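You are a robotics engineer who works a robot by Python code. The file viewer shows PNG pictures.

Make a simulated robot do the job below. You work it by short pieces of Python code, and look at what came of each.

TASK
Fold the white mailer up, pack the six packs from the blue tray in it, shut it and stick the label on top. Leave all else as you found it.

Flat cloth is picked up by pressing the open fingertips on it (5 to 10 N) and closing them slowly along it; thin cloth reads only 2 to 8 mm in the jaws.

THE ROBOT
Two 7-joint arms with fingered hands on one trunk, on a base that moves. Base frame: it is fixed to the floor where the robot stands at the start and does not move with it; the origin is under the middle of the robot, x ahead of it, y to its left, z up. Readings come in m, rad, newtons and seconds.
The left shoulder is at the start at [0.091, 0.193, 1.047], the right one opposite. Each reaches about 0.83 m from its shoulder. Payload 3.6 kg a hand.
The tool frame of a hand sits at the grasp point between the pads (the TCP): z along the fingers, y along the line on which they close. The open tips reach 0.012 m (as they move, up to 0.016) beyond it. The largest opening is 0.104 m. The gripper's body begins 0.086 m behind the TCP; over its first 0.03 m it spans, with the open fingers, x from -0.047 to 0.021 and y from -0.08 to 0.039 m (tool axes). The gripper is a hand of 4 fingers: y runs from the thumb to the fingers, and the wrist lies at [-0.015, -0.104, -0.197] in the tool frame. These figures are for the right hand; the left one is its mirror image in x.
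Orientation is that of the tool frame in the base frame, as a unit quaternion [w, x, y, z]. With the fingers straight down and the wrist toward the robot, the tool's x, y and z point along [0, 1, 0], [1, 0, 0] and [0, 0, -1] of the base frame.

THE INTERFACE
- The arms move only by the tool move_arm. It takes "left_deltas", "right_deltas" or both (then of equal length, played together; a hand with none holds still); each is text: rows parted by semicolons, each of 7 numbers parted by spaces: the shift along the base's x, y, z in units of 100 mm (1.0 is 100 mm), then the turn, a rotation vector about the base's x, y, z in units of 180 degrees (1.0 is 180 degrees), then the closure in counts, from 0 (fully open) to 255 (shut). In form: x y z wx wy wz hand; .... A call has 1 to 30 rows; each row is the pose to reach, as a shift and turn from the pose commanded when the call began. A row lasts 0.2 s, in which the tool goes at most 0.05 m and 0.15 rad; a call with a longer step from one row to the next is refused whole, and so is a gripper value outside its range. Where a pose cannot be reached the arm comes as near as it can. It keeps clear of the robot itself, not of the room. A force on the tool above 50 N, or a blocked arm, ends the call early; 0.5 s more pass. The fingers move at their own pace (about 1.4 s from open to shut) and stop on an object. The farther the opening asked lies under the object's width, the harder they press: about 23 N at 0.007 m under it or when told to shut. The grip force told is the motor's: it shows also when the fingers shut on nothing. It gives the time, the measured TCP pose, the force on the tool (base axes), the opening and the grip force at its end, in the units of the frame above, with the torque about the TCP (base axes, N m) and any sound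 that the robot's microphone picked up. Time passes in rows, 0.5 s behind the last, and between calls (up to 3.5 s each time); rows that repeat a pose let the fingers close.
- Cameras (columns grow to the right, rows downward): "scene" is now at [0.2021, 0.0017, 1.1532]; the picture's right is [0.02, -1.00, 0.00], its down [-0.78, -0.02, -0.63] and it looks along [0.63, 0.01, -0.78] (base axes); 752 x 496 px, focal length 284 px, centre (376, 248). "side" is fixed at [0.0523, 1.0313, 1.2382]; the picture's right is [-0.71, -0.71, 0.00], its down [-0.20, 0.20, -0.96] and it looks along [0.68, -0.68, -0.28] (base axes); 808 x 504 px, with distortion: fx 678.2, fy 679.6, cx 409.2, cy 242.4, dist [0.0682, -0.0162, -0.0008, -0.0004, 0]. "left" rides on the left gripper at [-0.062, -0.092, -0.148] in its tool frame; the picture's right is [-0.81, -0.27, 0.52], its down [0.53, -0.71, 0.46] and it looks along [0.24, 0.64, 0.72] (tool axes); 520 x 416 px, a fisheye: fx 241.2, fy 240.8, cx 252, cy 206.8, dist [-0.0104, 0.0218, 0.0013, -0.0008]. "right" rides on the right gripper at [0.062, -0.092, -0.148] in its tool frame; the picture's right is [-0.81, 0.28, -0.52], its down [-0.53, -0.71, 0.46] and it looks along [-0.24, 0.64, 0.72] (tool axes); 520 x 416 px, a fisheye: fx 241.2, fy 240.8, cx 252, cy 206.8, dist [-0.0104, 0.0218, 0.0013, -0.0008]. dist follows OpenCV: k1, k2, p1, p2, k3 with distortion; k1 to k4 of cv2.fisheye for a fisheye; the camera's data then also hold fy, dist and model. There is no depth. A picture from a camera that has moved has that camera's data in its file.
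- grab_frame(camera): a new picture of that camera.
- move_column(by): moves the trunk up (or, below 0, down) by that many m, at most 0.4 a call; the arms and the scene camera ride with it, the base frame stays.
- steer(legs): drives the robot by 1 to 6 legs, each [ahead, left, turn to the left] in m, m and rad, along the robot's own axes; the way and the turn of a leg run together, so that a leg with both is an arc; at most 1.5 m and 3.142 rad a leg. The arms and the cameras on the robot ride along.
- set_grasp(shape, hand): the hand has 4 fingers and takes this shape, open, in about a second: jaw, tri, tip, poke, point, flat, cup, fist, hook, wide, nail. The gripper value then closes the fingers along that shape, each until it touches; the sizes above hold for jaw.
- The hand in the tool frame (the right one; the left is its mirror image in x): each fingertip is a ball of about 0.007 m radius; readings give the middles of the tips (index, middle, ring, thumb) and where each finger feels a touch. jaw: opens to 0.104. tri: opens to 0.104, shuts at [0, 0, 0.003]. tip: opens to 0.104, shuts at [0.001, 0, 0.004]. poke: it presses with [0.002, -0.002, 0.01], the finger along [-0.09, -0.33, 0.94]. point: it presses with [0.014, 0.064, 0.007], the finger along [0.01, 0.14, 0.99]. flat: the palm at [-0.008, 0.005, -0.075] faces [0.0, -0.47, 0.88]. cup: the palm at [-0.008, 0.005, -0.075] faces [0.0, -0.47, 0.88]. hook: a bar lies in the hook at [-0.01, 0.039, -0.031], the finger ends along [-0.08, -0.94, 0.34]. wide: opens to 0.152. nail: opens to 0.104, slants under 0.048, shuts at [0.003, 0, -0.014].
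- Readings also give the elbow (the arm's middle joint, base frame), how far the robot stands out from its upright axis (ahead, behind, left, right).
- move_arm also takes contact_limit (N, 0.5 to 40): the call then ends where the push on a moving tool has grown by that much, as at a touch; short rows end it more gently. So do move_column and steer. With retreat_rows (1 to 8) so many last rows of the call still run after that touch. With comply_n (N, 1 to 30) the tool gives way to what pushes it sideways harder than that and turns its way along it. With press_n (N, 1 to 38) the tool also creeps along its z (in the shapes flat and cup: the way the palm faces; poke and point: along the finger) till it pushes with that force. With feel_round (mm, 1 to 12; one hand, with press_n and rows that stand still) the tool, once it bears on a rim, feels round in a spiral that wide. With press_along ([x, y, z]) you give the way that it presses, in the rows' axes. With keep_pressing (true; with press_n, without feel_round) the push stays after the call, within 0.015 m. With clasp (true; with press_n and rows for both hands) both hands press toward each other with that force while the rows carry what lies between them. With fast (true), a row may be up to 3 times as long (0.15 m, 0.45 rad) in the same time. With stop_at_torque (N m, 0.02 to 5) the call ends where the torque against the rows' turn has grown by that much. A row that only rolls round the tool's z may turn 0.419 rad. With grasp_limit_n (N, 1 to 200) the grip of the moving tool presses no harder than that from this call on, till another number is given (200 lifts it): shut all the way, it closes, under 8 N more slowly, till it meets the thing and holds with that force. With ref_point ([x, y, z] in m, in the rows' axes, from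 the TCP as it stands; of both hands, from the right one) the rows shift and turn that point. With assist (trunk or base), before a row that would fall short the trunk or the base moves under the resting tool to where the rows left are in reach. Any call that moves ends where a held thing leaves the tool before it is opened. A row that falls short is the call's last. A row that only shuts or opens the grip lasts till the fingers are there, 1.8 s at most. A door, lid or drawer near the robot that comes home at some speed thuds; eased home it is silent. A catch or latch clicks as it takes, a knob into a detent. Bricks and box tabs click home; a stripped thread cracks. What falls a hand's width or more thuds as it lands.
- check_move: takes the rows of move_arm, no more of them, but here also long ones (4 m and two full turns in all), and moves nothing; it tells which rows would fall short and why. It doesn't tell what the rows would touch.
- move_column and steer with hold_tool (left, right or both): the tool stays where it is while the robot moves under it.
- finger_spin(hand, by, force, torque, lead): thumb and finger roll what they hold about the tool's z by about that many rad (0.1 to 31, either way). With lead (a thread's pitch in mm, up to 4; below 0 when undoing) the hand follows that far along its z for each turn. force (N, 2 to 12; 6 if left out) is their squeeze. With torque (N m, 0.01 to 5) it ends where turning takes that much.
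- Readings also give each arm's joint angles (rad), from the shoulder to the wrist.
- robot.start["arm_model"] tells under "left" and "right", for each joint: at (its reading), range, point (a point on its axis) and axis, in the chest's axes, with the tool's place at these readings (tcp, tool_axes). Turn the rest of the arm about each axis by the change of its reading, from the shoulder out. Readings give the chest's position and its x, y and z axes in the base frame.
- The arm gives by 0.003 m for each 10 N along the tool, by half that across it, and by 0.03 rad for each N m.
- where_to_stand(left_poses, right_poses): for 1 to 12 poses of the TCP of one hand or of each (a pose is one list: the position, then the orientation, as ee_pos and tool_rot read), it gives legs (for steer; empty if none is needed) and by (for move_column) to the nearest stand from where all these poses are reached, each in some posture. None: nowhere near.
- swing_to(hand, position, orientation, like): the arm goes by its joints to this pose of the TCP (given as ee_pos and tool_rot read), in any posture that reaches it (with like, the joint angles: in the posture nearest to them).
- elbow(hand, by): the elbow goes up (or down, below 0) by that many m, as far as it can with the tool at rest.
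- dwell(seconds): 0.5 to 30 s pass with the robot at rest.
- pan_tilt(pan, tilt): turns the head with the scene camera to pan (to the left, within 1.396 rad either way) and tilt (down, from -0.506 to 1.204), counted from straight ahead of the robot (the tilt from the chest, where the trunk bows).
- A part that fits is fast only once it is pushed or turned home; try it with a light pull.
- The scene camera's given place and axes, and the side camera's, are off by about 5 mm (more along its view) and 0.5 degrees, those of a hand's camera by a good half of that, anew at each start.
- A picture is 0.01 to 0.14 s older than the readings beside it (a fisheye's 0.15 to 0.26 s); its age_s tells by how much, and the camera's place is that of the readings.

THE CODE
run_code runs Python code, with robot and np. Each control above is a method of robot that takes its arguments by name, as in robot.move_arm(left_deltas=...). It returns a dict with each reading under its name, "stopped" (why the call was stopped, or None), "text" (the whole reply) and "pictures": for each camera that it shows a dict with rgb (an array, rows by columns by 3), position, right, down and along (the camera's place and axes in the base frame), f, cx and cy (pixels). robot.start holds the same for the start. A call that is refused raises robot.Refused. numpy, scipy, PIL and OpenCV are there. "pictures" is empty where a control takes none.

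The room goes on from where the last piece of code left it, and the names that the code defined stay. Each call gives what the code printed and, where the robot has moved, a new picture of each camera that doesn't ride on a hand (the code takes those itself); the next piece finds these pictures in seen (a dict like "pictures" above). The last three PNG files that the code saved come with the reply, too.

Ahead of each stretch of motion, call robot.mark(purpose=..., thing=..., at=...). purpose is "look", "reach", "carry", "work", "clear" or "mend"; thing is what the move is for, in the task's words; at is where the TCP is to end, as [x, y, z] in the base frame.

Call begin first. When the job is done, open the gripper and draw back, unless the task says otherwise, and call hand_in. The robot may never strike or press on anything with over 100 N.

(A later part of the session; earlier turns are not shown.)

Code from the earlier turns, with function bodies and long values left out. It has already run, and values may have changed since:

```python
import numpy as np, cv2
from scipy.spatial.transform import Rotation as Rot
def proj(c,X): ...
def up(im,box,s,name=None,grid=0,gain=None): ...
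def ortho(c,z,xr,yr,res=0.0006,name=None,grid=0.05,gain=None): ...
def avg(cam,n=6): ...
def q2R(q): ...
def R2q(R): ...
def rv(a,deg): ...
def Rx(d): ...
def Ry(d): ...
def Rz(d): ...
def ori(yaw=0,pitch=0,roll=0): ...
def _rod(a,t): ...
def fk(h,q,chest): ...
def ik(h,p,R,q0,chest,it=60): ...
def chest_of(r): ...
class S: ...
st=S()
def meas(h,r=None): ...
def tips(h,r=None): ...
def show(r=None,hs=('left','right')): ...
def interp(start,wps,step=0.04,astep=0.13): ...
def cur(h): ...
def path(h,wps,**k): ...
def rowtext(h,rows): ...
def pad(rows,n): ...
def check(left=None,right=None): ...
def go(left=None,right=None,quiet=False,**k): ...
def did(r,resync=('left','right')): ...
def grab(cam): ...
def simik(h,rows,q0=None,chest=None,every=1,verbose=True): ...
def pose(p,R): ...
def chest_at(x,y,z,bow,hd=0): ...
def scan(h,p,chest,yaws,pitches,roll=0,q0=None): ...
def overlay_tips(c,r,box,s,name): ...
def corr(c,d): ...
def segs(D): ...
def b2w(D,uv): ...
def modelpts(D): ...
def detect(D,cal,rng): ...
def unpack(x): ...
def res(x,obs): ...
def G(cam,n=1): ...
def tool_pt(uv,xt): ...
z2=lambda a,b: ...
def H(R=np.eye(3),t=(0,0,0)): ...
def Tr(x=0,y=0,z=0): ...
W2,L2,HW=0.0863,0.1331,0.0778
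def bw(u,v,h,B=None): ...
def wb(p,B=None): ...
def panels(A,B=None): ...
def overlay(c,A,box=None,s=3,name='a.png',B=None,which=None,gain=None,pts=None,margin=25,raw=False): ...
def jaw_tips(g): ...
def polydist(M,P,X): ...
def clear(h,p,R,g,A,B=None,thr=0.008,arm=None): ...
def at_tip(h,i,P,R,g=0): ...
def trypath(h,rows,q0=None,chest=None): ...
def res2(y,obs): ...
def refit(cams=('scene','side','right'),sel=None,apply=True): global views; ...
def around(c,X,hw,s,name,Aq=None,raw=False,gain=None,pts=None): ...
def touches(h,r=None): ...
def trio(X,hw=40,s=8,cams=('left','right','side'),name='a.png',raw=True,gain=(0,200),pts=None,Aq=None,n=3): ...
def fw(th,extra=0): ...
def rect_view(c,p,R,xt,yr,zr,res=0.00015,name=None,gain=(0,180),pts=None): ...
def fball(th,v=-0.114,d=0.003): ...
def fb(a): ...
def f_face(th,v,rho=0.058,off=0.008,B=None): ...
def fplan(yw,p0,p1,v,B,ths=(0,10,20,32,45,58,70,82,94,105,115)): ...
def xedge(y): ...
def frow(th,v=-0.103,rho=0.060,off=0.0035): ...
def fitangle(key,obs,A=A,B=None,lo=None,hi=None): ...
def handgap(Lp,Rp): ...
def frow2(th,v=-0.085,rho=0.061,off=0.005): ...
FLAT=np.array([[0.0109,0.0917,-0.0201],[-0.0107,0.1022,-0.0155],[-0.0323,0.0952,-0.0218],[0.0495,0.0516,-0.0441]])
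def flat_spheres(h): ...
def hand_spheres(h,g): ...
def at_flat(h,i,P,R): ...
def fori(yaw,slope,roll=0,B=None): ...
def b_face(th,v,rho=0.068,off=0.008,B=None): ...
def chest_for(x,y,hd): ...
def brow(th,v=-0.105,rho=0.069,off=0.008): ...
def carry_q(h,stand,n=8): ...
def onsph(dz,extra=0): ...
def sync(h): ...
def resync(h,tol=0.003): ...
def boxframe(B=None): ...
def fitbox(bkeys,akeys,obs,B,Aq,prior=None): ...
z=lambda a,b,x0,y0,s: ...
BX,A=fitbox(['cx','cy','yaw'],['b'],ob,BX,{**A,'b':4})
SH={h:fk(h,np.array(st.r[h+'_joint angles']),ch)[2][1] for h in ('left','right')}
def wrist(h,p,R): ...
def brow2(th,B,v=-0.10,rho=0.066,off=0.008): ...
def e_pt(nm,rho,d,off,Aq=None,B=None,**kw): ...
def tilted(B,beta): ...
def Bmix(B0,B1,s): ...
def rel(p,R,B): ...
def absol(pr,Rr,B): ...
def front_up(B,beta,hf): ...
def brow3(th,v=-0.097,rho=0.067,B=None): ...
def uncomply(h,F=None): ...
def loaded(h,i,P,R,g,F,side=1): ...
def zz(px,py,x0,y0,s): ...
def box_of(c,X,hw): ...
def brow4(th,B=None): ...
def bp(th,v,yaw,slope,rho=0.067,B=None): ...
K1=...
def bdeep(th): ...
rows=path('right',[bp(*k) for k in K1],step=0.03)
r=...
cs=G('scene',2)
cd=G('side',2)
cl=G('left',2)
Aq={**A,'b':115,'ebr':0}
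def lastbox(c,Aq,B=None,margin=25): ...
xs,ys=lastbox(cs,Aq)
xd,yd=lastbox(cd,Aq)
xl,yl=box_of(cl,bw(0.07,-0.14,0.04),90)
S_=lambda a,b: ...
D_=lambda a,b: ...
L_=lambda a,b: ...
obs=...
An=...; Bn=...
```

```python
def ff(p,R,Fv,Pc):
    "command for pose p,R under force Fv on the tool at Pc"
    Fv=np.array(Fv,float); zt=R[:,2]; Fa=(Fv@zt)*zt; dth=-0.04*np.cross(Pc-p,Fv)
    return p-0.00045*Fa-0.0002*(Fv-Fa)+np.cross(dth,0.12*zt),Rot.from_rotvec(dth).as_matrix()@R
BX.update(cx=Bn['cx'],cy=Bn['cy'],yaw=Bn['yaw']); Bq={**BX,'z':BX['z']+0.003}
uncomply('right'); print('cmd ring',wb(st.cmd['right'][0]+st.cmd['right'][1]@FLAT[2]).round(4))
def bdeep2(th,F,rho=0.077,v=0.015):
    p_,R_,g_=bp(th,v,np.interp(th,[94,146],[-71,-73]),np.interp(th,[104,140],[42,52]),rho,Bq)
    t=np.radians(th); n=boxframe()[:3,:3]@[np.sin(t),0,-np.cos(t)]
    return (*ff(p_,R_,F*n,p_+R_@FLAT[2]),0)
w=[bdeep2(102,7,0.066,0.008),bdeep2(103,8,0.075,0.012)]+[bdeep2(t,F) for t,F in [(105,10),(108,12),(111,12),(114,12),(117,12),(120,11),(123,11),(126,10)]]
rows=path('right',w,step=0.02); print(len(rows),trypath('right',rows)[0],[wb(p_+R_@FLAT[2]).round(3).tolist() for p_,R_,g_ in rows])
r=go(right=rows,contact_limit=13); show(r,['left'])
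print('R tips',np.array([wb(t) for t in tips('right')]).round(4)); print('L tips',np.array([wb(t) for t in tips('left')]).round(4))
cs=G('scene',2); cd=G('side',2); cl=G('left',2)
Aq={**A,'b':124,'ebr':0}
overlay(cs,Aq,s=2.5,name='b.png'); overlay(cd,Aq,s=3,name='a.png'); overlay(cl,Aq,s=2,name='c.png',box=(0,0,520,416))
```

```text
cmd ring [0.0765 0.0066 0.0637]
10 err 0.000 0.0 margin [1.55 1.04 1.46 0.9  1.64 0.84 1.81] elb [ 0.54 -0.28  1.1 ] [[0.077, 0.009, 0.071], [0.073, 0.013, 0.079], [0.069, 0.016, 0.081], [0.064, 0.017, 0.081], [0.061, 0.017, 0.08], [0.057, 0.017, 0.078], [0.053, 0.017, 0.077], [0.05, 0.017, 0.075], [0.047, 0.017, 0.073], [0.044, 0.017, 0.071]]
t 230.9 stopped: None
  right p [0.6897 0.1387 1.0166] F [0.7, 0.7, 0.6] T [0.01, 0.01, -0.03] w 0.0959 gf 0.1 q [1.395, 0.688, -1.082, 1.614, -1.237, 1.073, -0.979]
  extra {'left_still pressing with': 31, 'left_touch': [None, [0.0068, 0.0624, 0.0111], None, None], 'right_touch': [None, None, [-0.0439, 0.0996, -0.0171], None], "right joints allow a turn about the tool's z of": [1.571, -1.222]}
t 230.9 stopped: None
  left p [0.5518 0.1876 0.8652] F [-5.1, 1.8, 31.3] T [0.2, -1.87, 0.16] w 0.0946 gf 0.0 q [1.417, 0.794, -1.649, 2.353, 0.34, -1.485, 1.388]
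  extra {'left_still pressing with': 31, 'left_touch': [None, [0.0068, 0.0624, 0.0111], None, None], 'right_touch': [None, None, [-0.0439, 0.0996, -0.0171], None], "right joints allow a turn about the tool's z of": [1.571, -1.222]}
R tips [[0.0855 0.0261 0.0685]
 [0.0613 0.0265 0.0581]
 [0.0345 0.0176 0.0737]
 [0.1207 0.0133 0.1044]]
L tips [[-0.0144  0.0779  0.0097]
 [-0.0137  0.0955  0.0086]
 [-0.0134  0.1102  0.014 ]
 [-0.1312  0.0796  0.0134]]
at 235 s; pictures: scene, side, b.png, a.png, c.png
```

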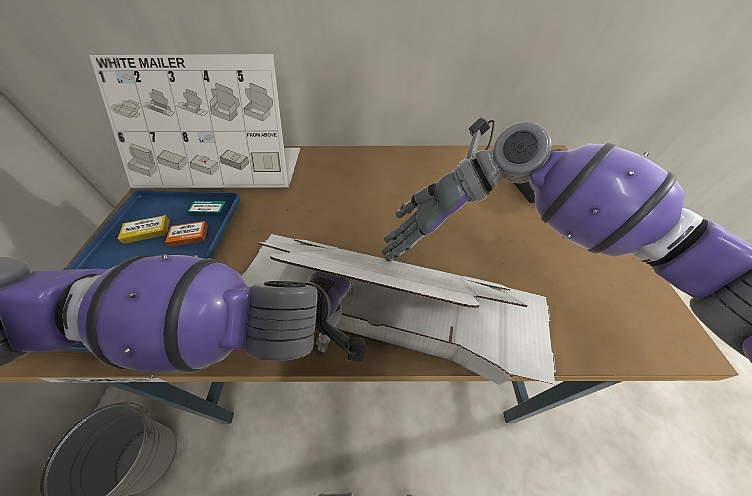

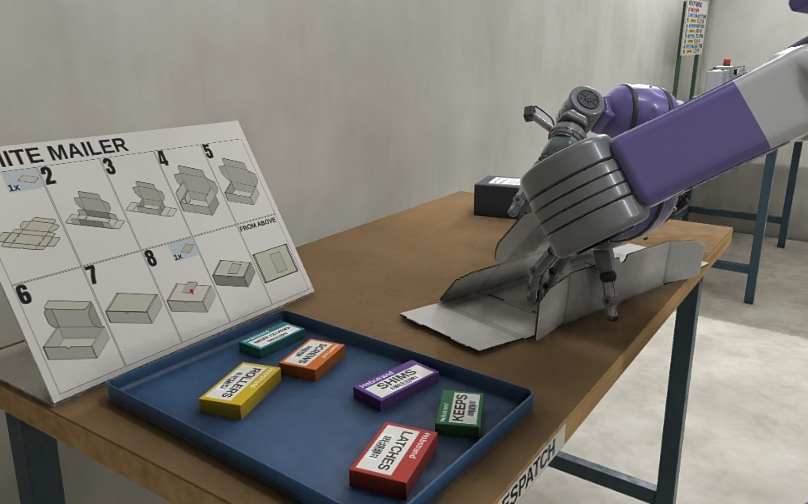

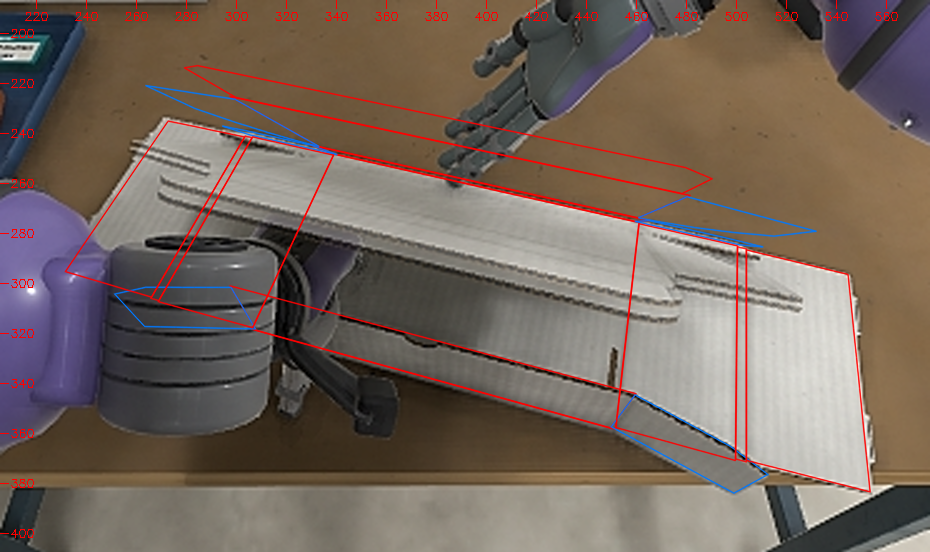

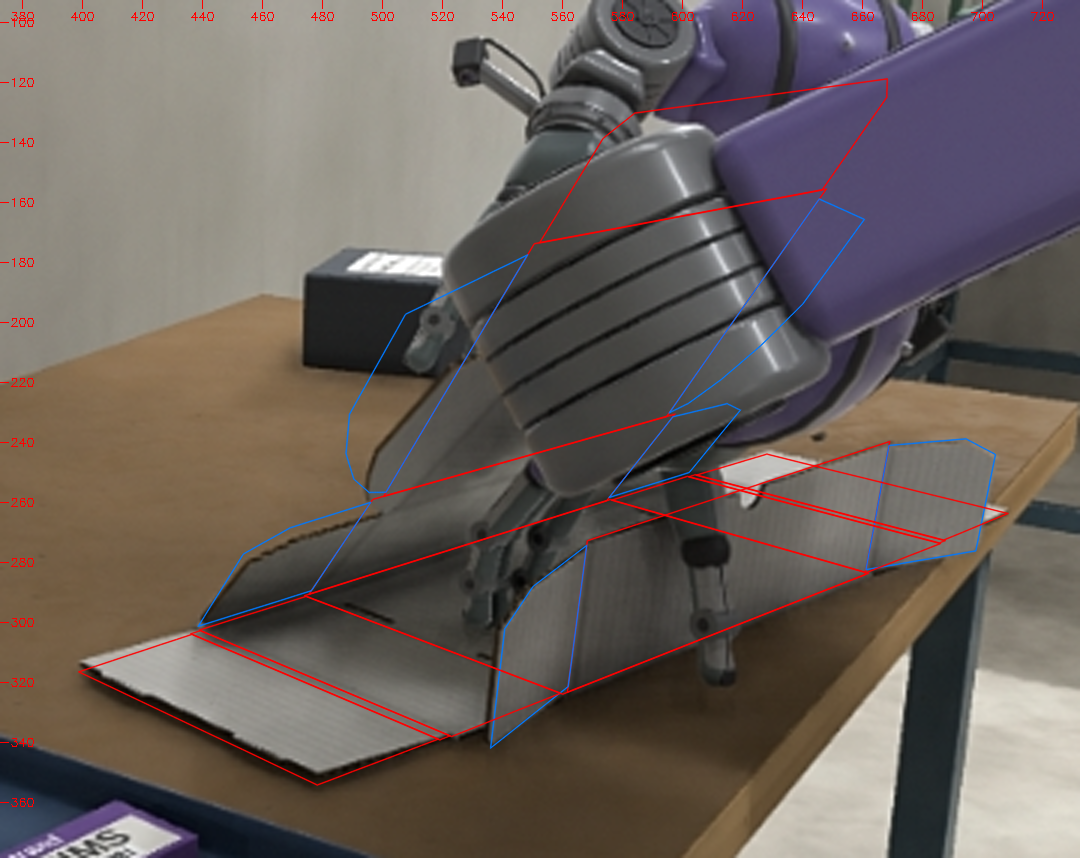

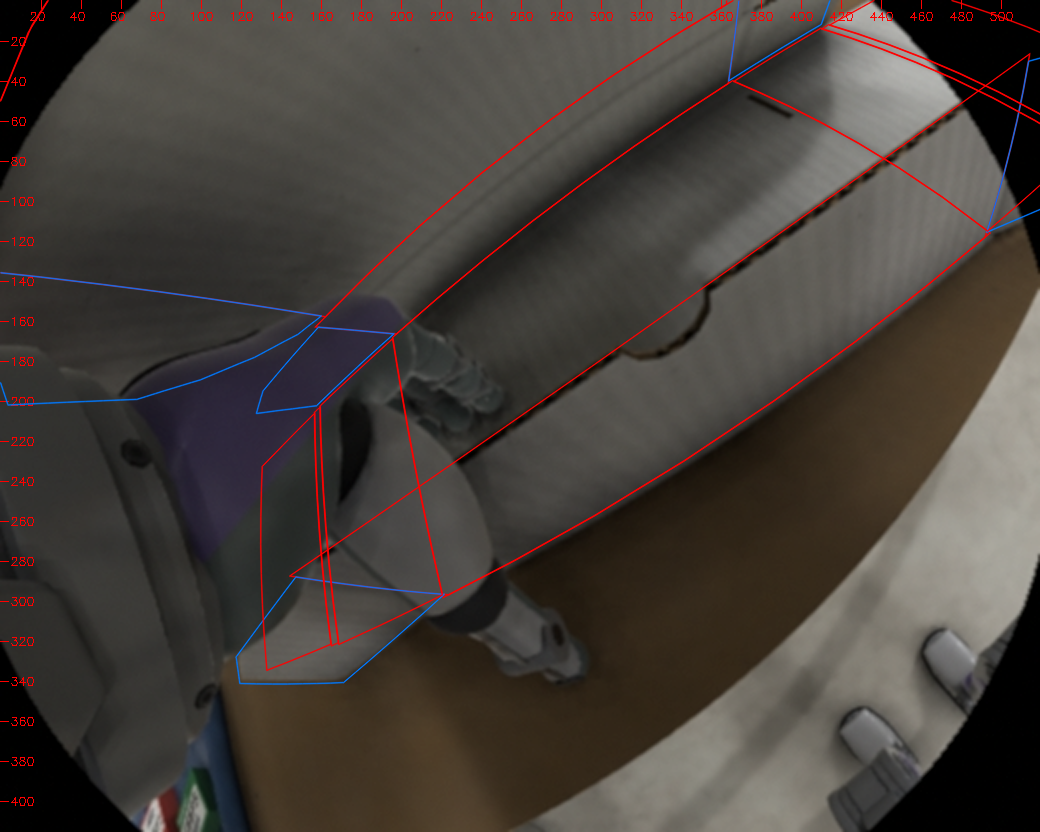

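```python
cs=G('scene',1); cd=G('side',1); cl=G('left',1)
refit(('scene','side'),sel=lambda P:-0.08<P[0]<0.06,apply=True); print(BX)
Aq={**A,'b':133,'ebr':-3,'ebl':-3,'lid':2}
overlay(cs,Aq,s=2.5,name='b.png'); overlay(cd,Aq,s=3,name='a.png')
o=simik('left',[(*meas('left'),0)],verbose=False)
for b_,l_ in [(133,2),(140,-3),(140,-10),(146,-10),(146,-18)]: print(b_,l_,clear('left',*meas('left'),0,{**Aq,'b':b_,'lid':l_},thr=0.01,arm=o[0][3]))
```

```text
numpy/_core/fromnumeric.py:3860: RuntimeWarning: Mean of empty slice.
  return _methods._mean(a, axis=axis, dtype=dtype,
numpy/_core/_methods.py:144: RuntimeWarning: invalid value encountered in scalar divide
  ret = ret.dtype.type(ret / rcount)
['scene'] 0 [-0.3441  0.1835] -4.82 med nan
['side'] 0 [-0.2045  0.1615] -7.98 med nan
['scene', 'side'] 7 [0.5835 0.1018] -3.62 med 0.12
{'cx': np.float64(0.5835367987737099), 'cy': np.float64(0.10184997911868432), 'yaw': np.float64(-3.6150547136642217), 'z': 0.852}
133 2 index/floor:-0 middle/floor:1 ring/floor:6 thumb/floor:8 thumb/f:-9 ring/b:6 index/lid:-8 middle/lid:-9 ring/lid:-10 palm/lid:-16 wrist/lid:-22 wrist/tuck:-41 fore/tuck:-43 ring/dl:5 palm/dl:-2 wrist/dl:2 index/table:3 middle/table:4 ring/table:9 thumb/table:7
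140 -3 index/floor:-0 middle/floor:1 ring/floor:6 thumb/floor:8 thumb/f:-9 index/b:10 middle/b:3 ring/b:-2 index/lid:-8 middle/lid:-9 ring/lid:-9 thumb/lid:6 palm/lid:-20 wrist/lid:-32 cam/lid:7 wrist/tuck:-43 cam/tuck:1 fore/tuck:-43 ring/dl:3 palm/dl:-4 wrist/dl:-3 index/table:3 middle/table:4 ring/table:9 thumb/table:7
140 -10 index/floor:-0 middle/floor:1 ring/floor:6 thumb/floor:8 thumb/f:-9 index/b:10 middle/b:3 ring/b:-2 index/lid:-11 middle/lid:-10 ring/lid:-10 palm/lid:-17 wrist/lid:-17 wrist/tuck:-30 fore/tuck:-32 ring/dl:4 palm/dl:-2 wrist/dl:5 index/table:3 middle/table:4 ring/table:9 thumb/table:7
146 -10 index/floor:-0 middle/floor:1 ring/floor:6 thumb/floor:8 thumb/f:-9 index/b:4 middle/b:-3 ring/b:-6 index/lid:-10 middle/lid:-8 ring/lid:-8 thumb/lid:0 palm/lid:-22 wrist/lid:-38 cam/lid:4 palm/tuck:10 wrist/tuck:-40 cam/tuck:-4 fore/tuck:-39 ring/dl:3 palm/dl:-5 wrist/dl:-4 index/table:3 middle/table:4 ring/table:9 thumb/table:7
146 -18 index/floor:-0 middle/floor:1 ring/floor:6 thumb/floor:8 thumb/f:-9 index/b:4 middle/b:-3 ring/b:-6 index/lid:-10 middle/lid:-9 ring/lid:-9 palm/lid:-16 wrist/lid:-18 wrist/tuck:-30 fore/tuck:-32 ring/dl:3 palm/dl:-3 wrist/dl:3 index/table:3 middle/table:4 ring/table:9 thumb/table:7
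at 240 s; pictures: b.png, a.png
```

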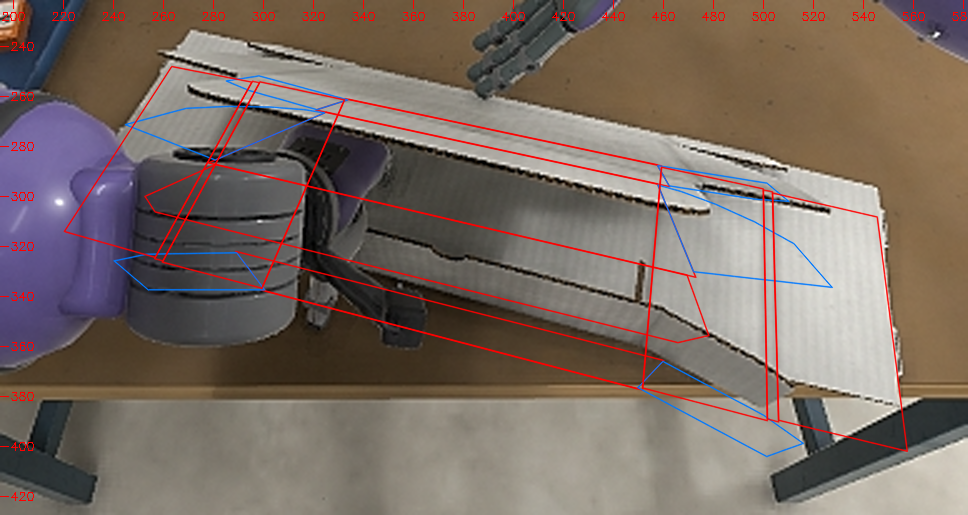

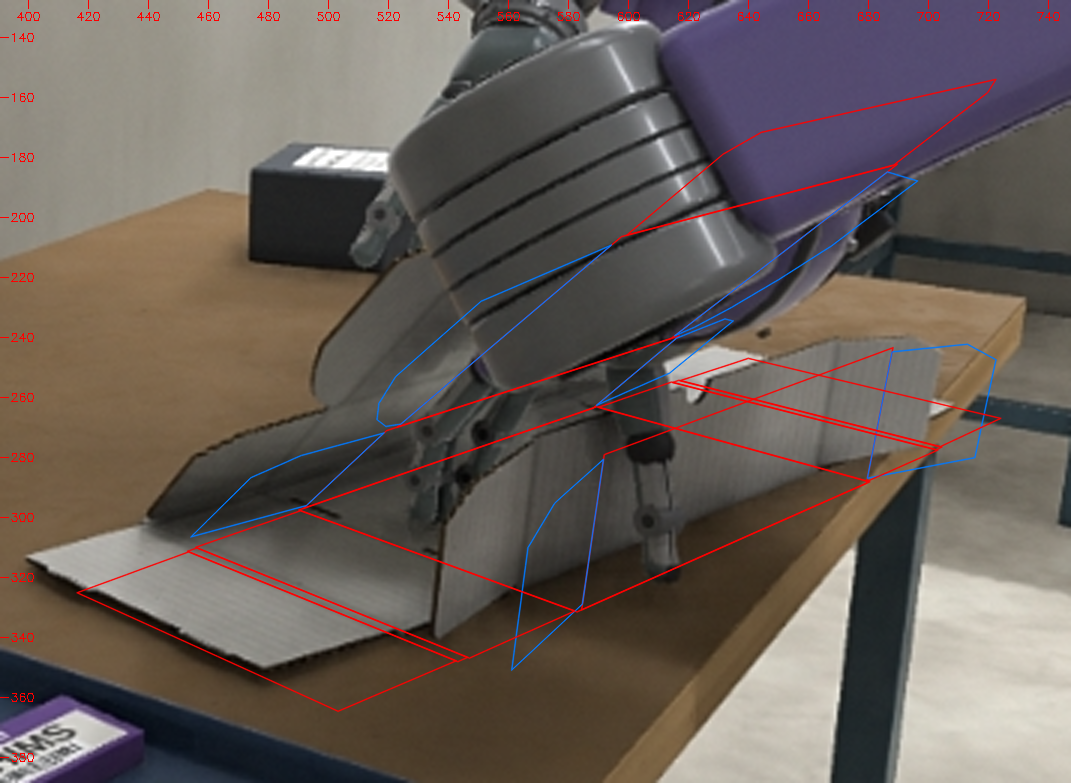

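```python
xs,ys=lastbox(cs,Aq); xd,yd=lastbox(cd,Aq)
BX.update(cx=0.6171,cy=0.100,yaw=-4.96)
obs=[(cs,'ir',3,S_(896,405)),(cs,'ir',2,S_(878,188)),(cs,'il',2,S_(192,31)),(cs,'dr',5,S_(830,211)),(cs,'lid',1,S_(703,186)),(cs,'f',1,S_(661,308)),(cs,'dl',5,S_(160,52)),(cs,'ebr',3,S_(786,168)),(cs,'ebl',3,S_(248,43)),
(cd,'il',3,D_(265,667)),(cd,'il',2,D_(28,558)),(cd,'ir',3,D_(955,406)),(cd,'b',2,D_(330,406)),(cd,'ebl',4,D_(150,518)),(cd,'ebl',3,D_(195,458))]
Bn,An=fitbox(['cx','cy','yaw'],['b','lid','ebr','ebl'],obs,BX,{**A,'b':130,'ebr':0,'ebl':0,'lid':0})
BX.update(cx=Bn['cx'],cy=Bn['cy'],yaw=Bn['yaw'])
overlay(cs,An,s=2.5,name='b.png'); overlay(cd,An,s=3,name='a.png')
for b_,l_ in [(An['b'],An['lid']),(140,-10),(140,-18),(146,-18),(146,-28)]: print(b_,l_,clear('left',*meas('left'),0,{**An,'b':b_,'lid':l_},thr=0.01,arm=o[0][3]))
```

```text
{'cx': 0.6165, 'cy': 0.0994, 'yaw': -5.0221} {'b': 130.3, 'lid': 0.8, 'ebr': -0.5, 'ebl': -1.0} [ 0.9  0.4 -0.8 -0.1  1.3  1.   0.4 -0.9 -0.7  0.5  1.  -0.2  0.  -0.   1.1  0.2  0.1  0.8 -0.4  4.1 -0.8  2.7  0.1  0.7 -0.3  0.2 -2.   0.3  0.3 -0.5]
130.334765893184 0.7690698812640298 index/floor:-0 middle/floor:1 ring/floor:6 thumb/f:6 wrist/tuck:6 fore/tuck:4 index/table:3 middle/table:4 ring/table:9 thumb/table:7
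140 -10 index/floor:-0 middle/floor:1 ring/floor:6 thumb/f:6 palm/lid:6 wrist/tuck:-2 fore/tuck:-4 index/table:3 middle/table:4 ring/table:9 thumb/table:7
140 -18 index/floor:-0 middle/floor:1 ring/floor:6 thumb/f:6 index/table:3 middle/table:4 ring/table:9 thumb/table:7
146 -18 index/floor:-0 middle/floor:1 ring/floor:6 thumb/f:6 index/lid:9 middle/lid:9 ring/lid:8 palm/lid:1 wrist/tuck:-1 fore/tuck:-3 palm/dl:7 index/table:3 middle/table:4 ring/table:9 thumb/table:7
146 -28 index/floor:-0 middle/floor:1 ring/floor:6 thumb/f:6 index/table:3 middle/table:4 ring/table:9 thumb/table:7
at 240 s; pictures: b.png, a.png
```

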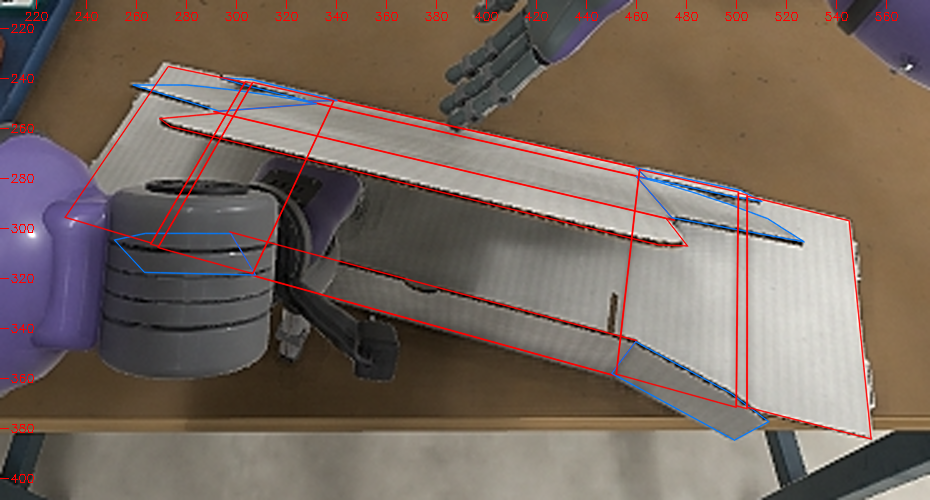

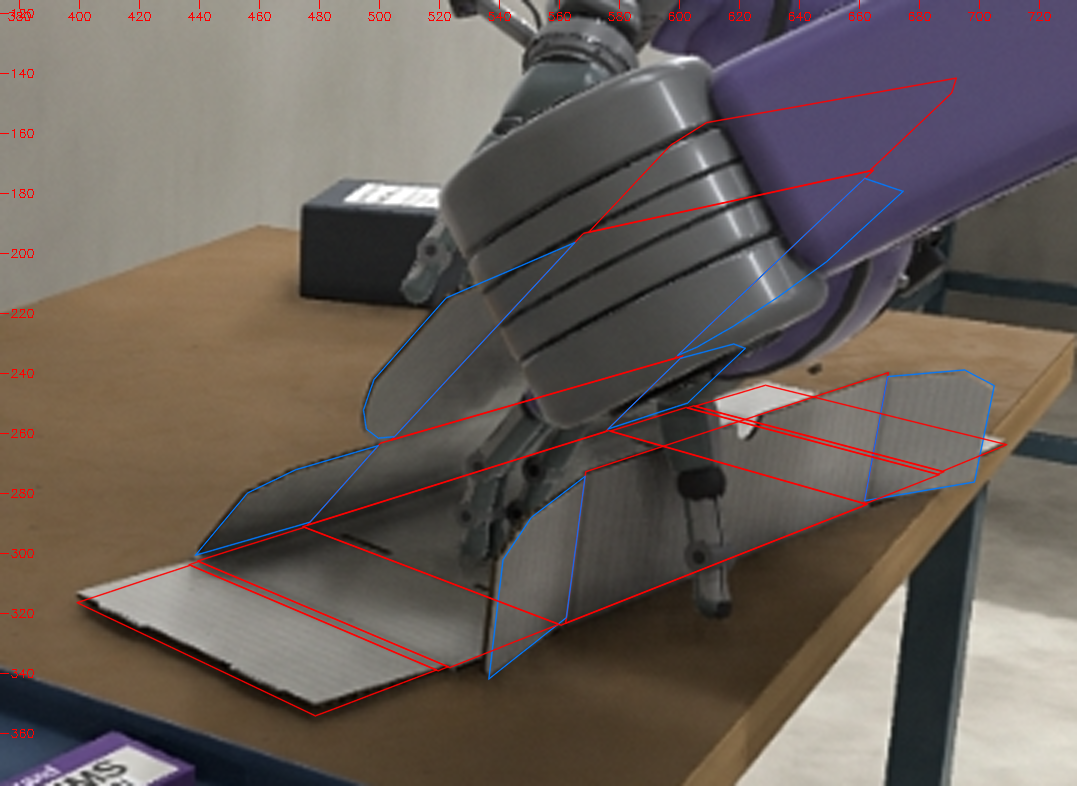

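```python
A.update(b=130,lid=0,ebr=0,ebl=0); Bq=dict(BX)
w=[bdeep2(131,6,0.080),bdeep2(133,7,0.074)]+[bdeep2(t,F,0.070) for t,F in [(136,8),(139,10),(142,11),(144.5,12),(147,14),(149,17),(150,22)]]
rows=path('right',w,step=0.02); print(len(rows),trypath('right',rows)[0],[wb(p_+R_@FLAT[2]).round(3).tolist() for p_,R_,g_ in rows])
r=go(right=rows,contact_limit=20); show(r,['left'])
print('R tips',np.array([wb(t) for t in tips('right')]).round(4)); print('L tips',np.array([wb(t) for t in tips('left')]).round(4))
cs=G('scene',1); cd=G('side',1)
Aq={**A,'b':147,'ebr':-10,'ebl':-10,'lid':-20}
overlay(cs,Aq,s=2.5,name='b.png'); overlay(cd,Aq,s=3,name='a.png')
```

```text
9 err 0.000 0.0 margin [1.56 1.08 1.42 0.83 1.52 0.95 2.06] elb [ 0.53 -0.28  1.09] [[0.037, 0.016, 0.066], [0.039, 0.016, 0.059], [0.039, 0.017, 0.054], [0.036, 0.017, 0.052], [0.033, 0.017, 0.049], [0.031, 0.018, 0.047], [0.029, 0.018, 0.044], [0.027, 0.019, 0.042], [0.026, 0.02, 0.041]]
t 244.6 stopped: stopped in row 9 (right hand): the force on the tool changed by as much as was asked; the commanded pose now lies on the row's line, as far along as the tool got
  right p [0.6776 0.1445 1.001 ] F [3.4, 0.8, 10.9] T [-0.27, -0.03, 0.1] w 0.0959 gf 0.0 q [1.417, 0.691, -1.141, 1.689, -1.36, 1.051, -0.857]
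  extra {'left_still pressing with': 31, 'left_touch': [None, [0.0059, 0.0628, 0.0108], None, None], 'right_touch': [None, None, [-0.0333, 0.1056, -0.0246], None], "right joints allow a turn about the tool's z of": [6.283, -4.014], 'stopped in row 9 (right hand)': "the force on the tool changed by as much as was asked; the commanded pose now lies on the row's line, as far along as the tool got"}
t 244.6 stopped: stopped in row 9 (right hand): the force on the tool changed by as much as was asked; the commanded pose now lies on the row's line, as far along as the tool got
  left p [0.5524 0.1891 0.8642] F [-4.0, 1.6, 30.7] T [0.15, -1.93, 0.12] w 0.0948 gf 0.1 q [1.415, 0.794, -1.649, 2.351, 0.335, -1.484, 1.388]
  extra {'left_still pressing with': 31, 'left_touch': [None, [0.0059, 0.0628, 0.0108], None, None], 'right_touch': [None, None, [-0.0333, 0.1056, -0.0246], None], "right joints allow a turn about the tool's z of": [6.283, -4.014], 'stopped in row 9 (right hand)': "the force on the tool changed by as much as was asked; the commanded pose now lies on the row's line, as far along as the tool got"}
R tips [[0.0769 0.0227 0.0558]
 [0.0516 0.0204 0.0449]
 [0.0373 0.0101 0.0521]
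 [0.1105 0.0128 0.094 ]]
L tips [[-0.0135  0.08    0.0088]
 [-0.0129  0.097   0.0087]
 [-0.0125  0.1123  0.0131]
 [-0.1303  0.0816  0.0124]]
at 246 s; pictures: scene, side, b.png, a.png
```

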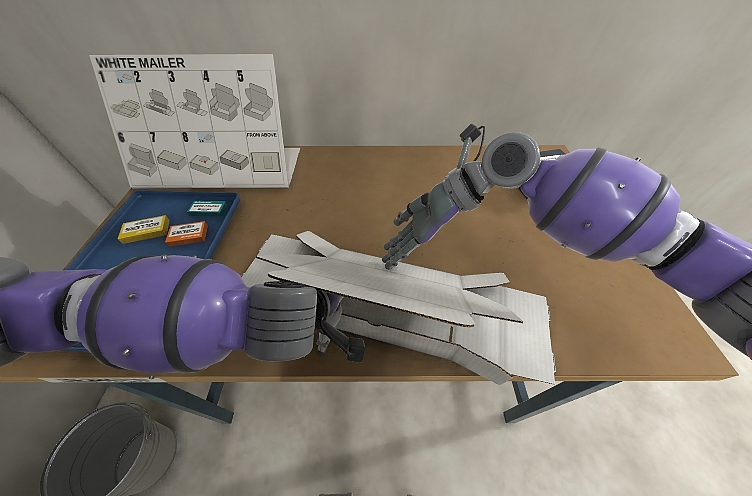

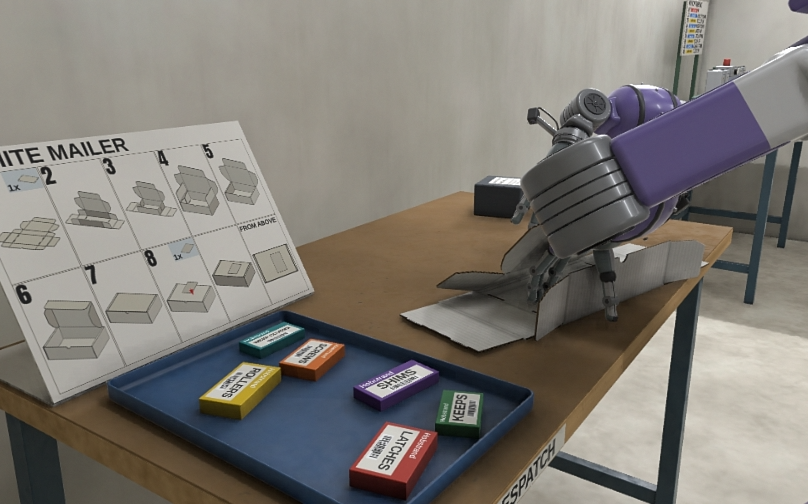

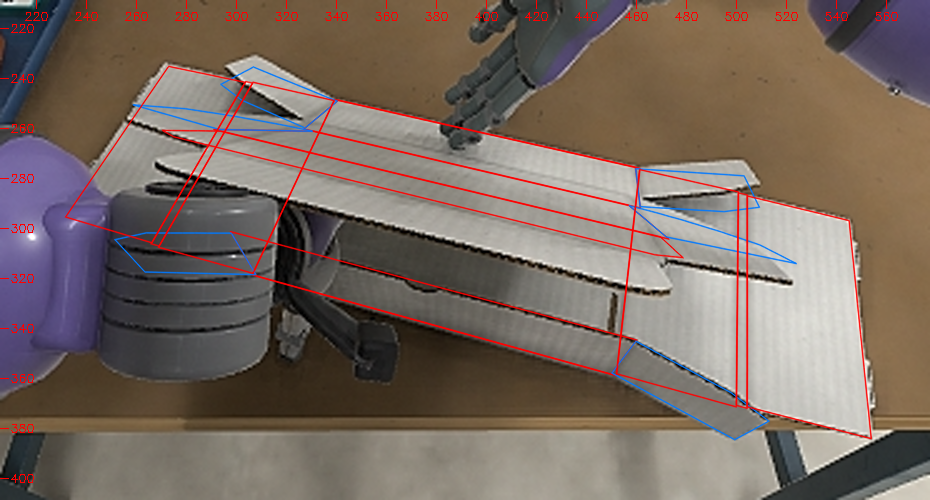

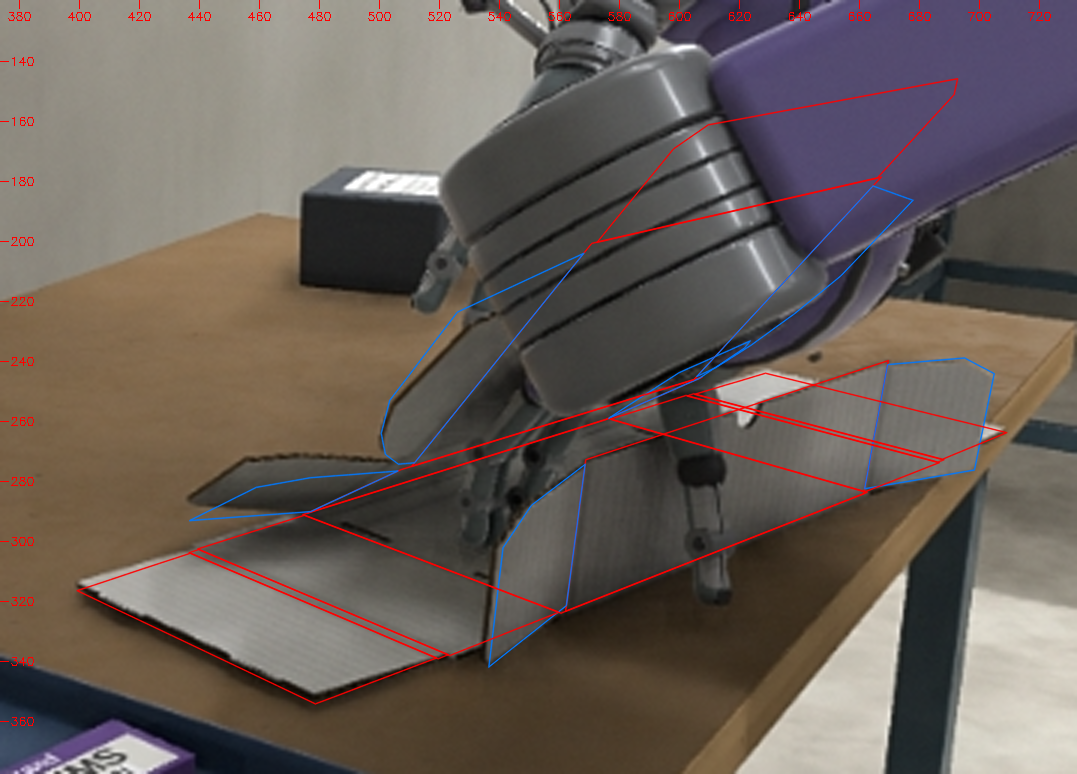

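```python
xs,ys=lastbox(cs,Aq); xd,yd=lastbox(cd,Aq)
obs=[(cs,'dr',5,S_(792,283)),(cs,'lid',1,S_(668,261)),(cs,'dl',5,S_(127,122)),(cs,'ebr',3,S_(760,183)),(cs,'ebr',4,S_(745,160)),(cs,'ebr',1,S_(643,200)),(cs,'ebl',3,S_(226,64)),(cs,'ebl',4,S_(255,55)),(cs,'ebl',1,S_(303,119)),
(cd,'ebl',4,D_(188,498)),(cd,'ebl',3,D_(247,459)),(cd,'ebl',1,D_(378,457))]
Bn,An=fitbox([],['b','lid','ebr','ebl'],obs,BX,Aq)
p_,R_=meas('right'); c=wb(p_+R_@np.array(st.r['right_touch'][2])); print(c, np.hypot(c[0]-W2,c[2]), np.degrees(np.arctan2(c[2],c[0]-W2)))
```

```text
{} {'b': 142.2, 'lid': -8.7, 'ebr': -18.5, 'ebl': -17.7} [ 0.2 -0.7 -2.   1.4  0.5 -1.1  0.3  0.1 -0.5 -0.1 -0.5 -0.7 -0.1  0.6  1.  -0.1  1.   0.4 -1.6  0.8 -0.5 -0.5  4.8  0.7]
[0.0333 0.0102 0.0455] 0.0698378306879065 139.31072996655038
at 246 s; pictures: none, as the robot has not moved
```

```python
dirn=boxframe()[:3,:3]@np.array([-0.45,0.18,-0.87]); dirn/=np.linalg.norm(dirn)
r=go(right=[cur('right')]*6,press_n=35,press_along=list(map(float,dirn))); show(r,['left'])
print('R tips',np.array([wb(t) for t in tips('right')]).round(4))
p_,R_=meas('right')
for t in st.r['right_touch']:
    if t is not None: c=wb(p_+R_@np.array(t)); print(c, np.hypot(c[0]-W2,c[2]), np.degrees(np.arctan2(c[2],c[0]-W2)))
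cs=G('scene',1); cd=G('side',1)
Aq={**A,'b':148,'ebr':-28,'ebl':-28,'lid':-16}
overlay(cs,Aq,s=2.5,name='b.png'); overlay(cd,Aq,s=3,name='a.png')
```

```text
t 249.7 stopped: None
  right p [0.6756 0.1416 0.9908] F [12.5, -8.5, 29.5] T [-1.94, -0.37, 0.69] w 0.0959 gf 0.0 q [1.428, 0.688, -1.164, 1.696, -1.403, 1.059, -0.84]
  extra {'left_mean force': [-3.57, 1.0, 32.06], 'left_still pressing with': 31, 'left_touch': [None, [0.0066, 0.0613, 0.0114], None, None], 'right_mean force': [10.75, -7.25, 23.37], 'right_touch': [None, None, [-0.0366, 0.1007, -0.0195], None], "right joints allow a turn about the tool's z of": [6.283, -4.014]}
t 249.7 stopped: None
  left p [0.5508 0.1882 0.865 ] F [-3.0, 1.7, 33.1] T [0.15, -1.98, 0.13] w 0.0947 gf 0.1 q [1.415, 0.796, -1.649, 2.353, 0.335, -1.482, 1.388]
  extra {'left_mean force': [-3.57, 1.0, 32.06], 'left_still pressing with': 31, 'left_touch': [None, [0.0066, 0.0613, 0.0114], None, None], 'right_mean force': [10.75, -7.25, 23.37], 'right_touch': [None, None, [-0.0366, 0.1007, -0.0195], None], "right joints allow a turn about the tool's z of": [6.283, -4.014]}
R tips [[0.0777 0.0161 0.0473]
 [0.055  0.0131 0.0354]
 [0.0351 0.0082 0.0475]
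 [0.1103 0.008  0.0867]]
[0.0296 0.0073 0.0407] 0.06982151070271735 144.29940035625543
at 251 s; pictures: scene, side, b.png, a.png
```

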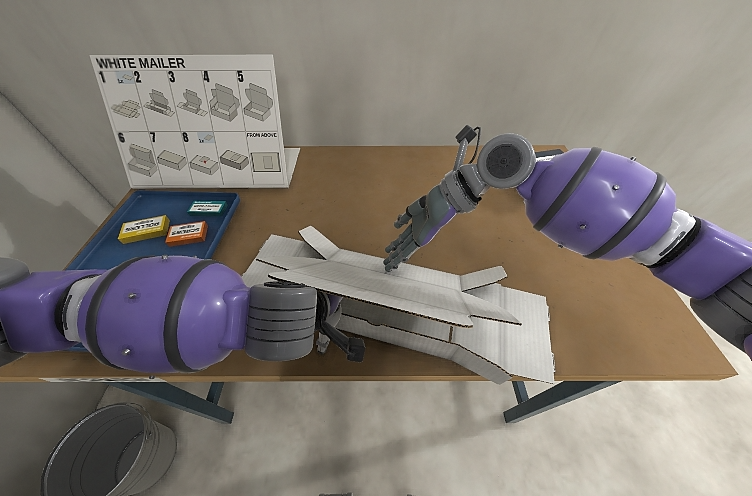

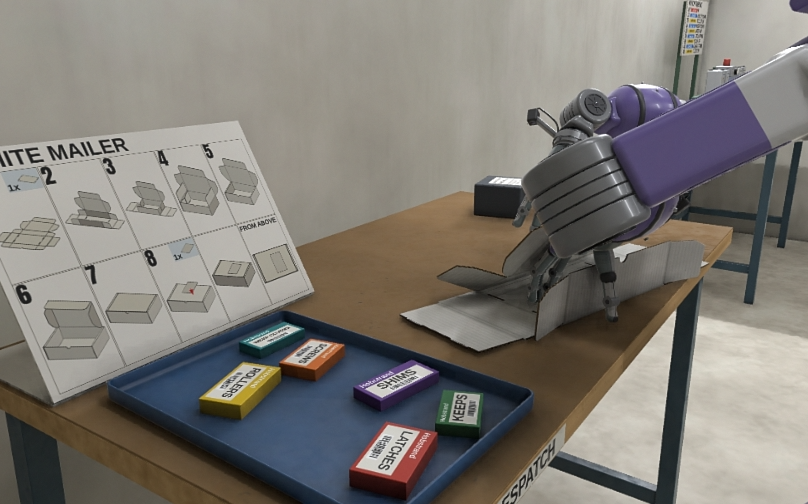

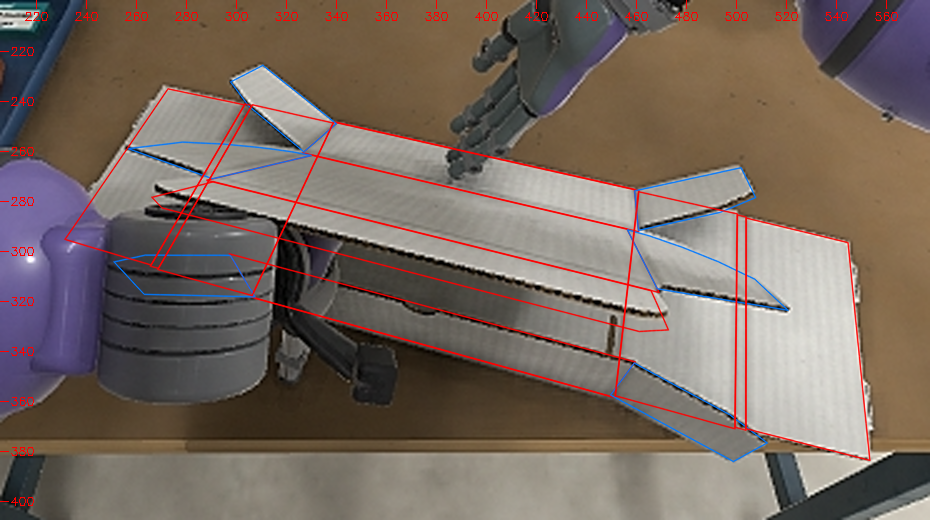

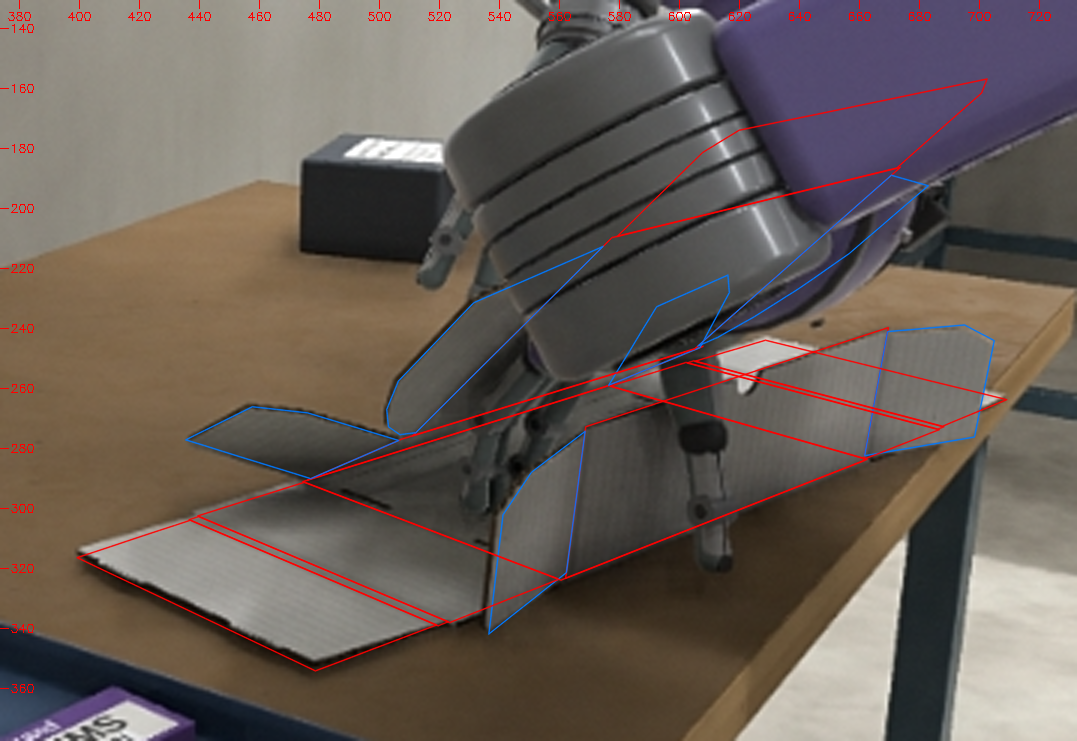

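```python
uncomply('right',F=st.r['right_contact_force']); print('cmd ring',wb(st.cmd['right'][0]+st.cmd['right'][1]@FLAT[2]).round(4))
def bback(th,F,v,yaw,slope,rho=0.068):
    p_,R_,g_=bp(th,v,yaw,slope,rho); t=np.radians(th); n=boxframe()[:3,:3]@[np.sin(t),0,-np.cos(t)]
    return (*ff(p_,R_,F*n,p_+R_@FLAT[2]),0)
K=[(143,8,0.01,-73,52),(135,6,0.008,-73,50),(125,5,0.004,-72,47),(114,3.5,0,-71,43),(103,2,-0.005,-70,39),(93,1,-0.012,-69,35),(85,0,-0.022,-68,32),(78,0,-0.036,-68,30),(73,0,-0.052,-68,29)]
rows=path('right',[bback(*k) for k in K],step=0.03); print(len(rows),trypath('right',rows)[0])
for k in K[4:]: p_,R_,g_=bback(*k); print(k,clear('right',p_,R_,0,{**A,'b':max(k[0],83),'lid':-5,'ebr':-14},thr=0.008),np.linalg.norm(wrist('right',p_,R_)-SH['right']).round(3))
robot.mark(purpose='clear',thing='back wall of the mailer',at=list(map(float,rows[-1][0])))
r=go(right=rows); resync('right')
A.update(b=84,lid=-3,ebr=-14,ebl=-14)
cs=G('scene',1); cd=G('side',1)
overlay(cs,A,s=2.5,name='b.png'); overlay(cd,A,s=3,name='a.png')
```

```text
cmd ring [0.0304 0.0215 0.0473]
9 err 0.000 0.0 margin [1.57 1.   1.43 0.85 1.52 0.54 1.38] elb [ 0.54 -0.26  1.08]
(103, 2, -0.005, -70, 39) ring/b:-1 ring/lid:3 0.5
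(93, 1, -0.012, -69, 35) ring/b:-1 ring/lid:3 0.52
(85, 0, -0.022, -68, 32) ring/b:-0 ring/lid:3 0.537
(78, 0, -0.036, -68, 30) ring/b:6 0.549
(73, 0, -0.052, -68, 29)  0.556
t 254.3 stopped: None
  right p [0.7511 0.0348 0.9965] F [0.3, -0.6, 0.1] T [-0.04, -0.04, 0.01] w 0.0959 gf 0.1 q [1.323, 0.6, -0.897, 0.969, -0.897, 1.496, -1.623]
  extra {'left_still pressing with': 31, 'left_touch': [None, [0.0067, 0.0624, 0.0109], None, None], "right joints allow a turn about the tool's z of": [0.349, -1.396]}
   right tracking [-0.0085 -0.0011 -0.0152] 2.35
at 256 s; pictures: scene, side, b.png, a.png
```

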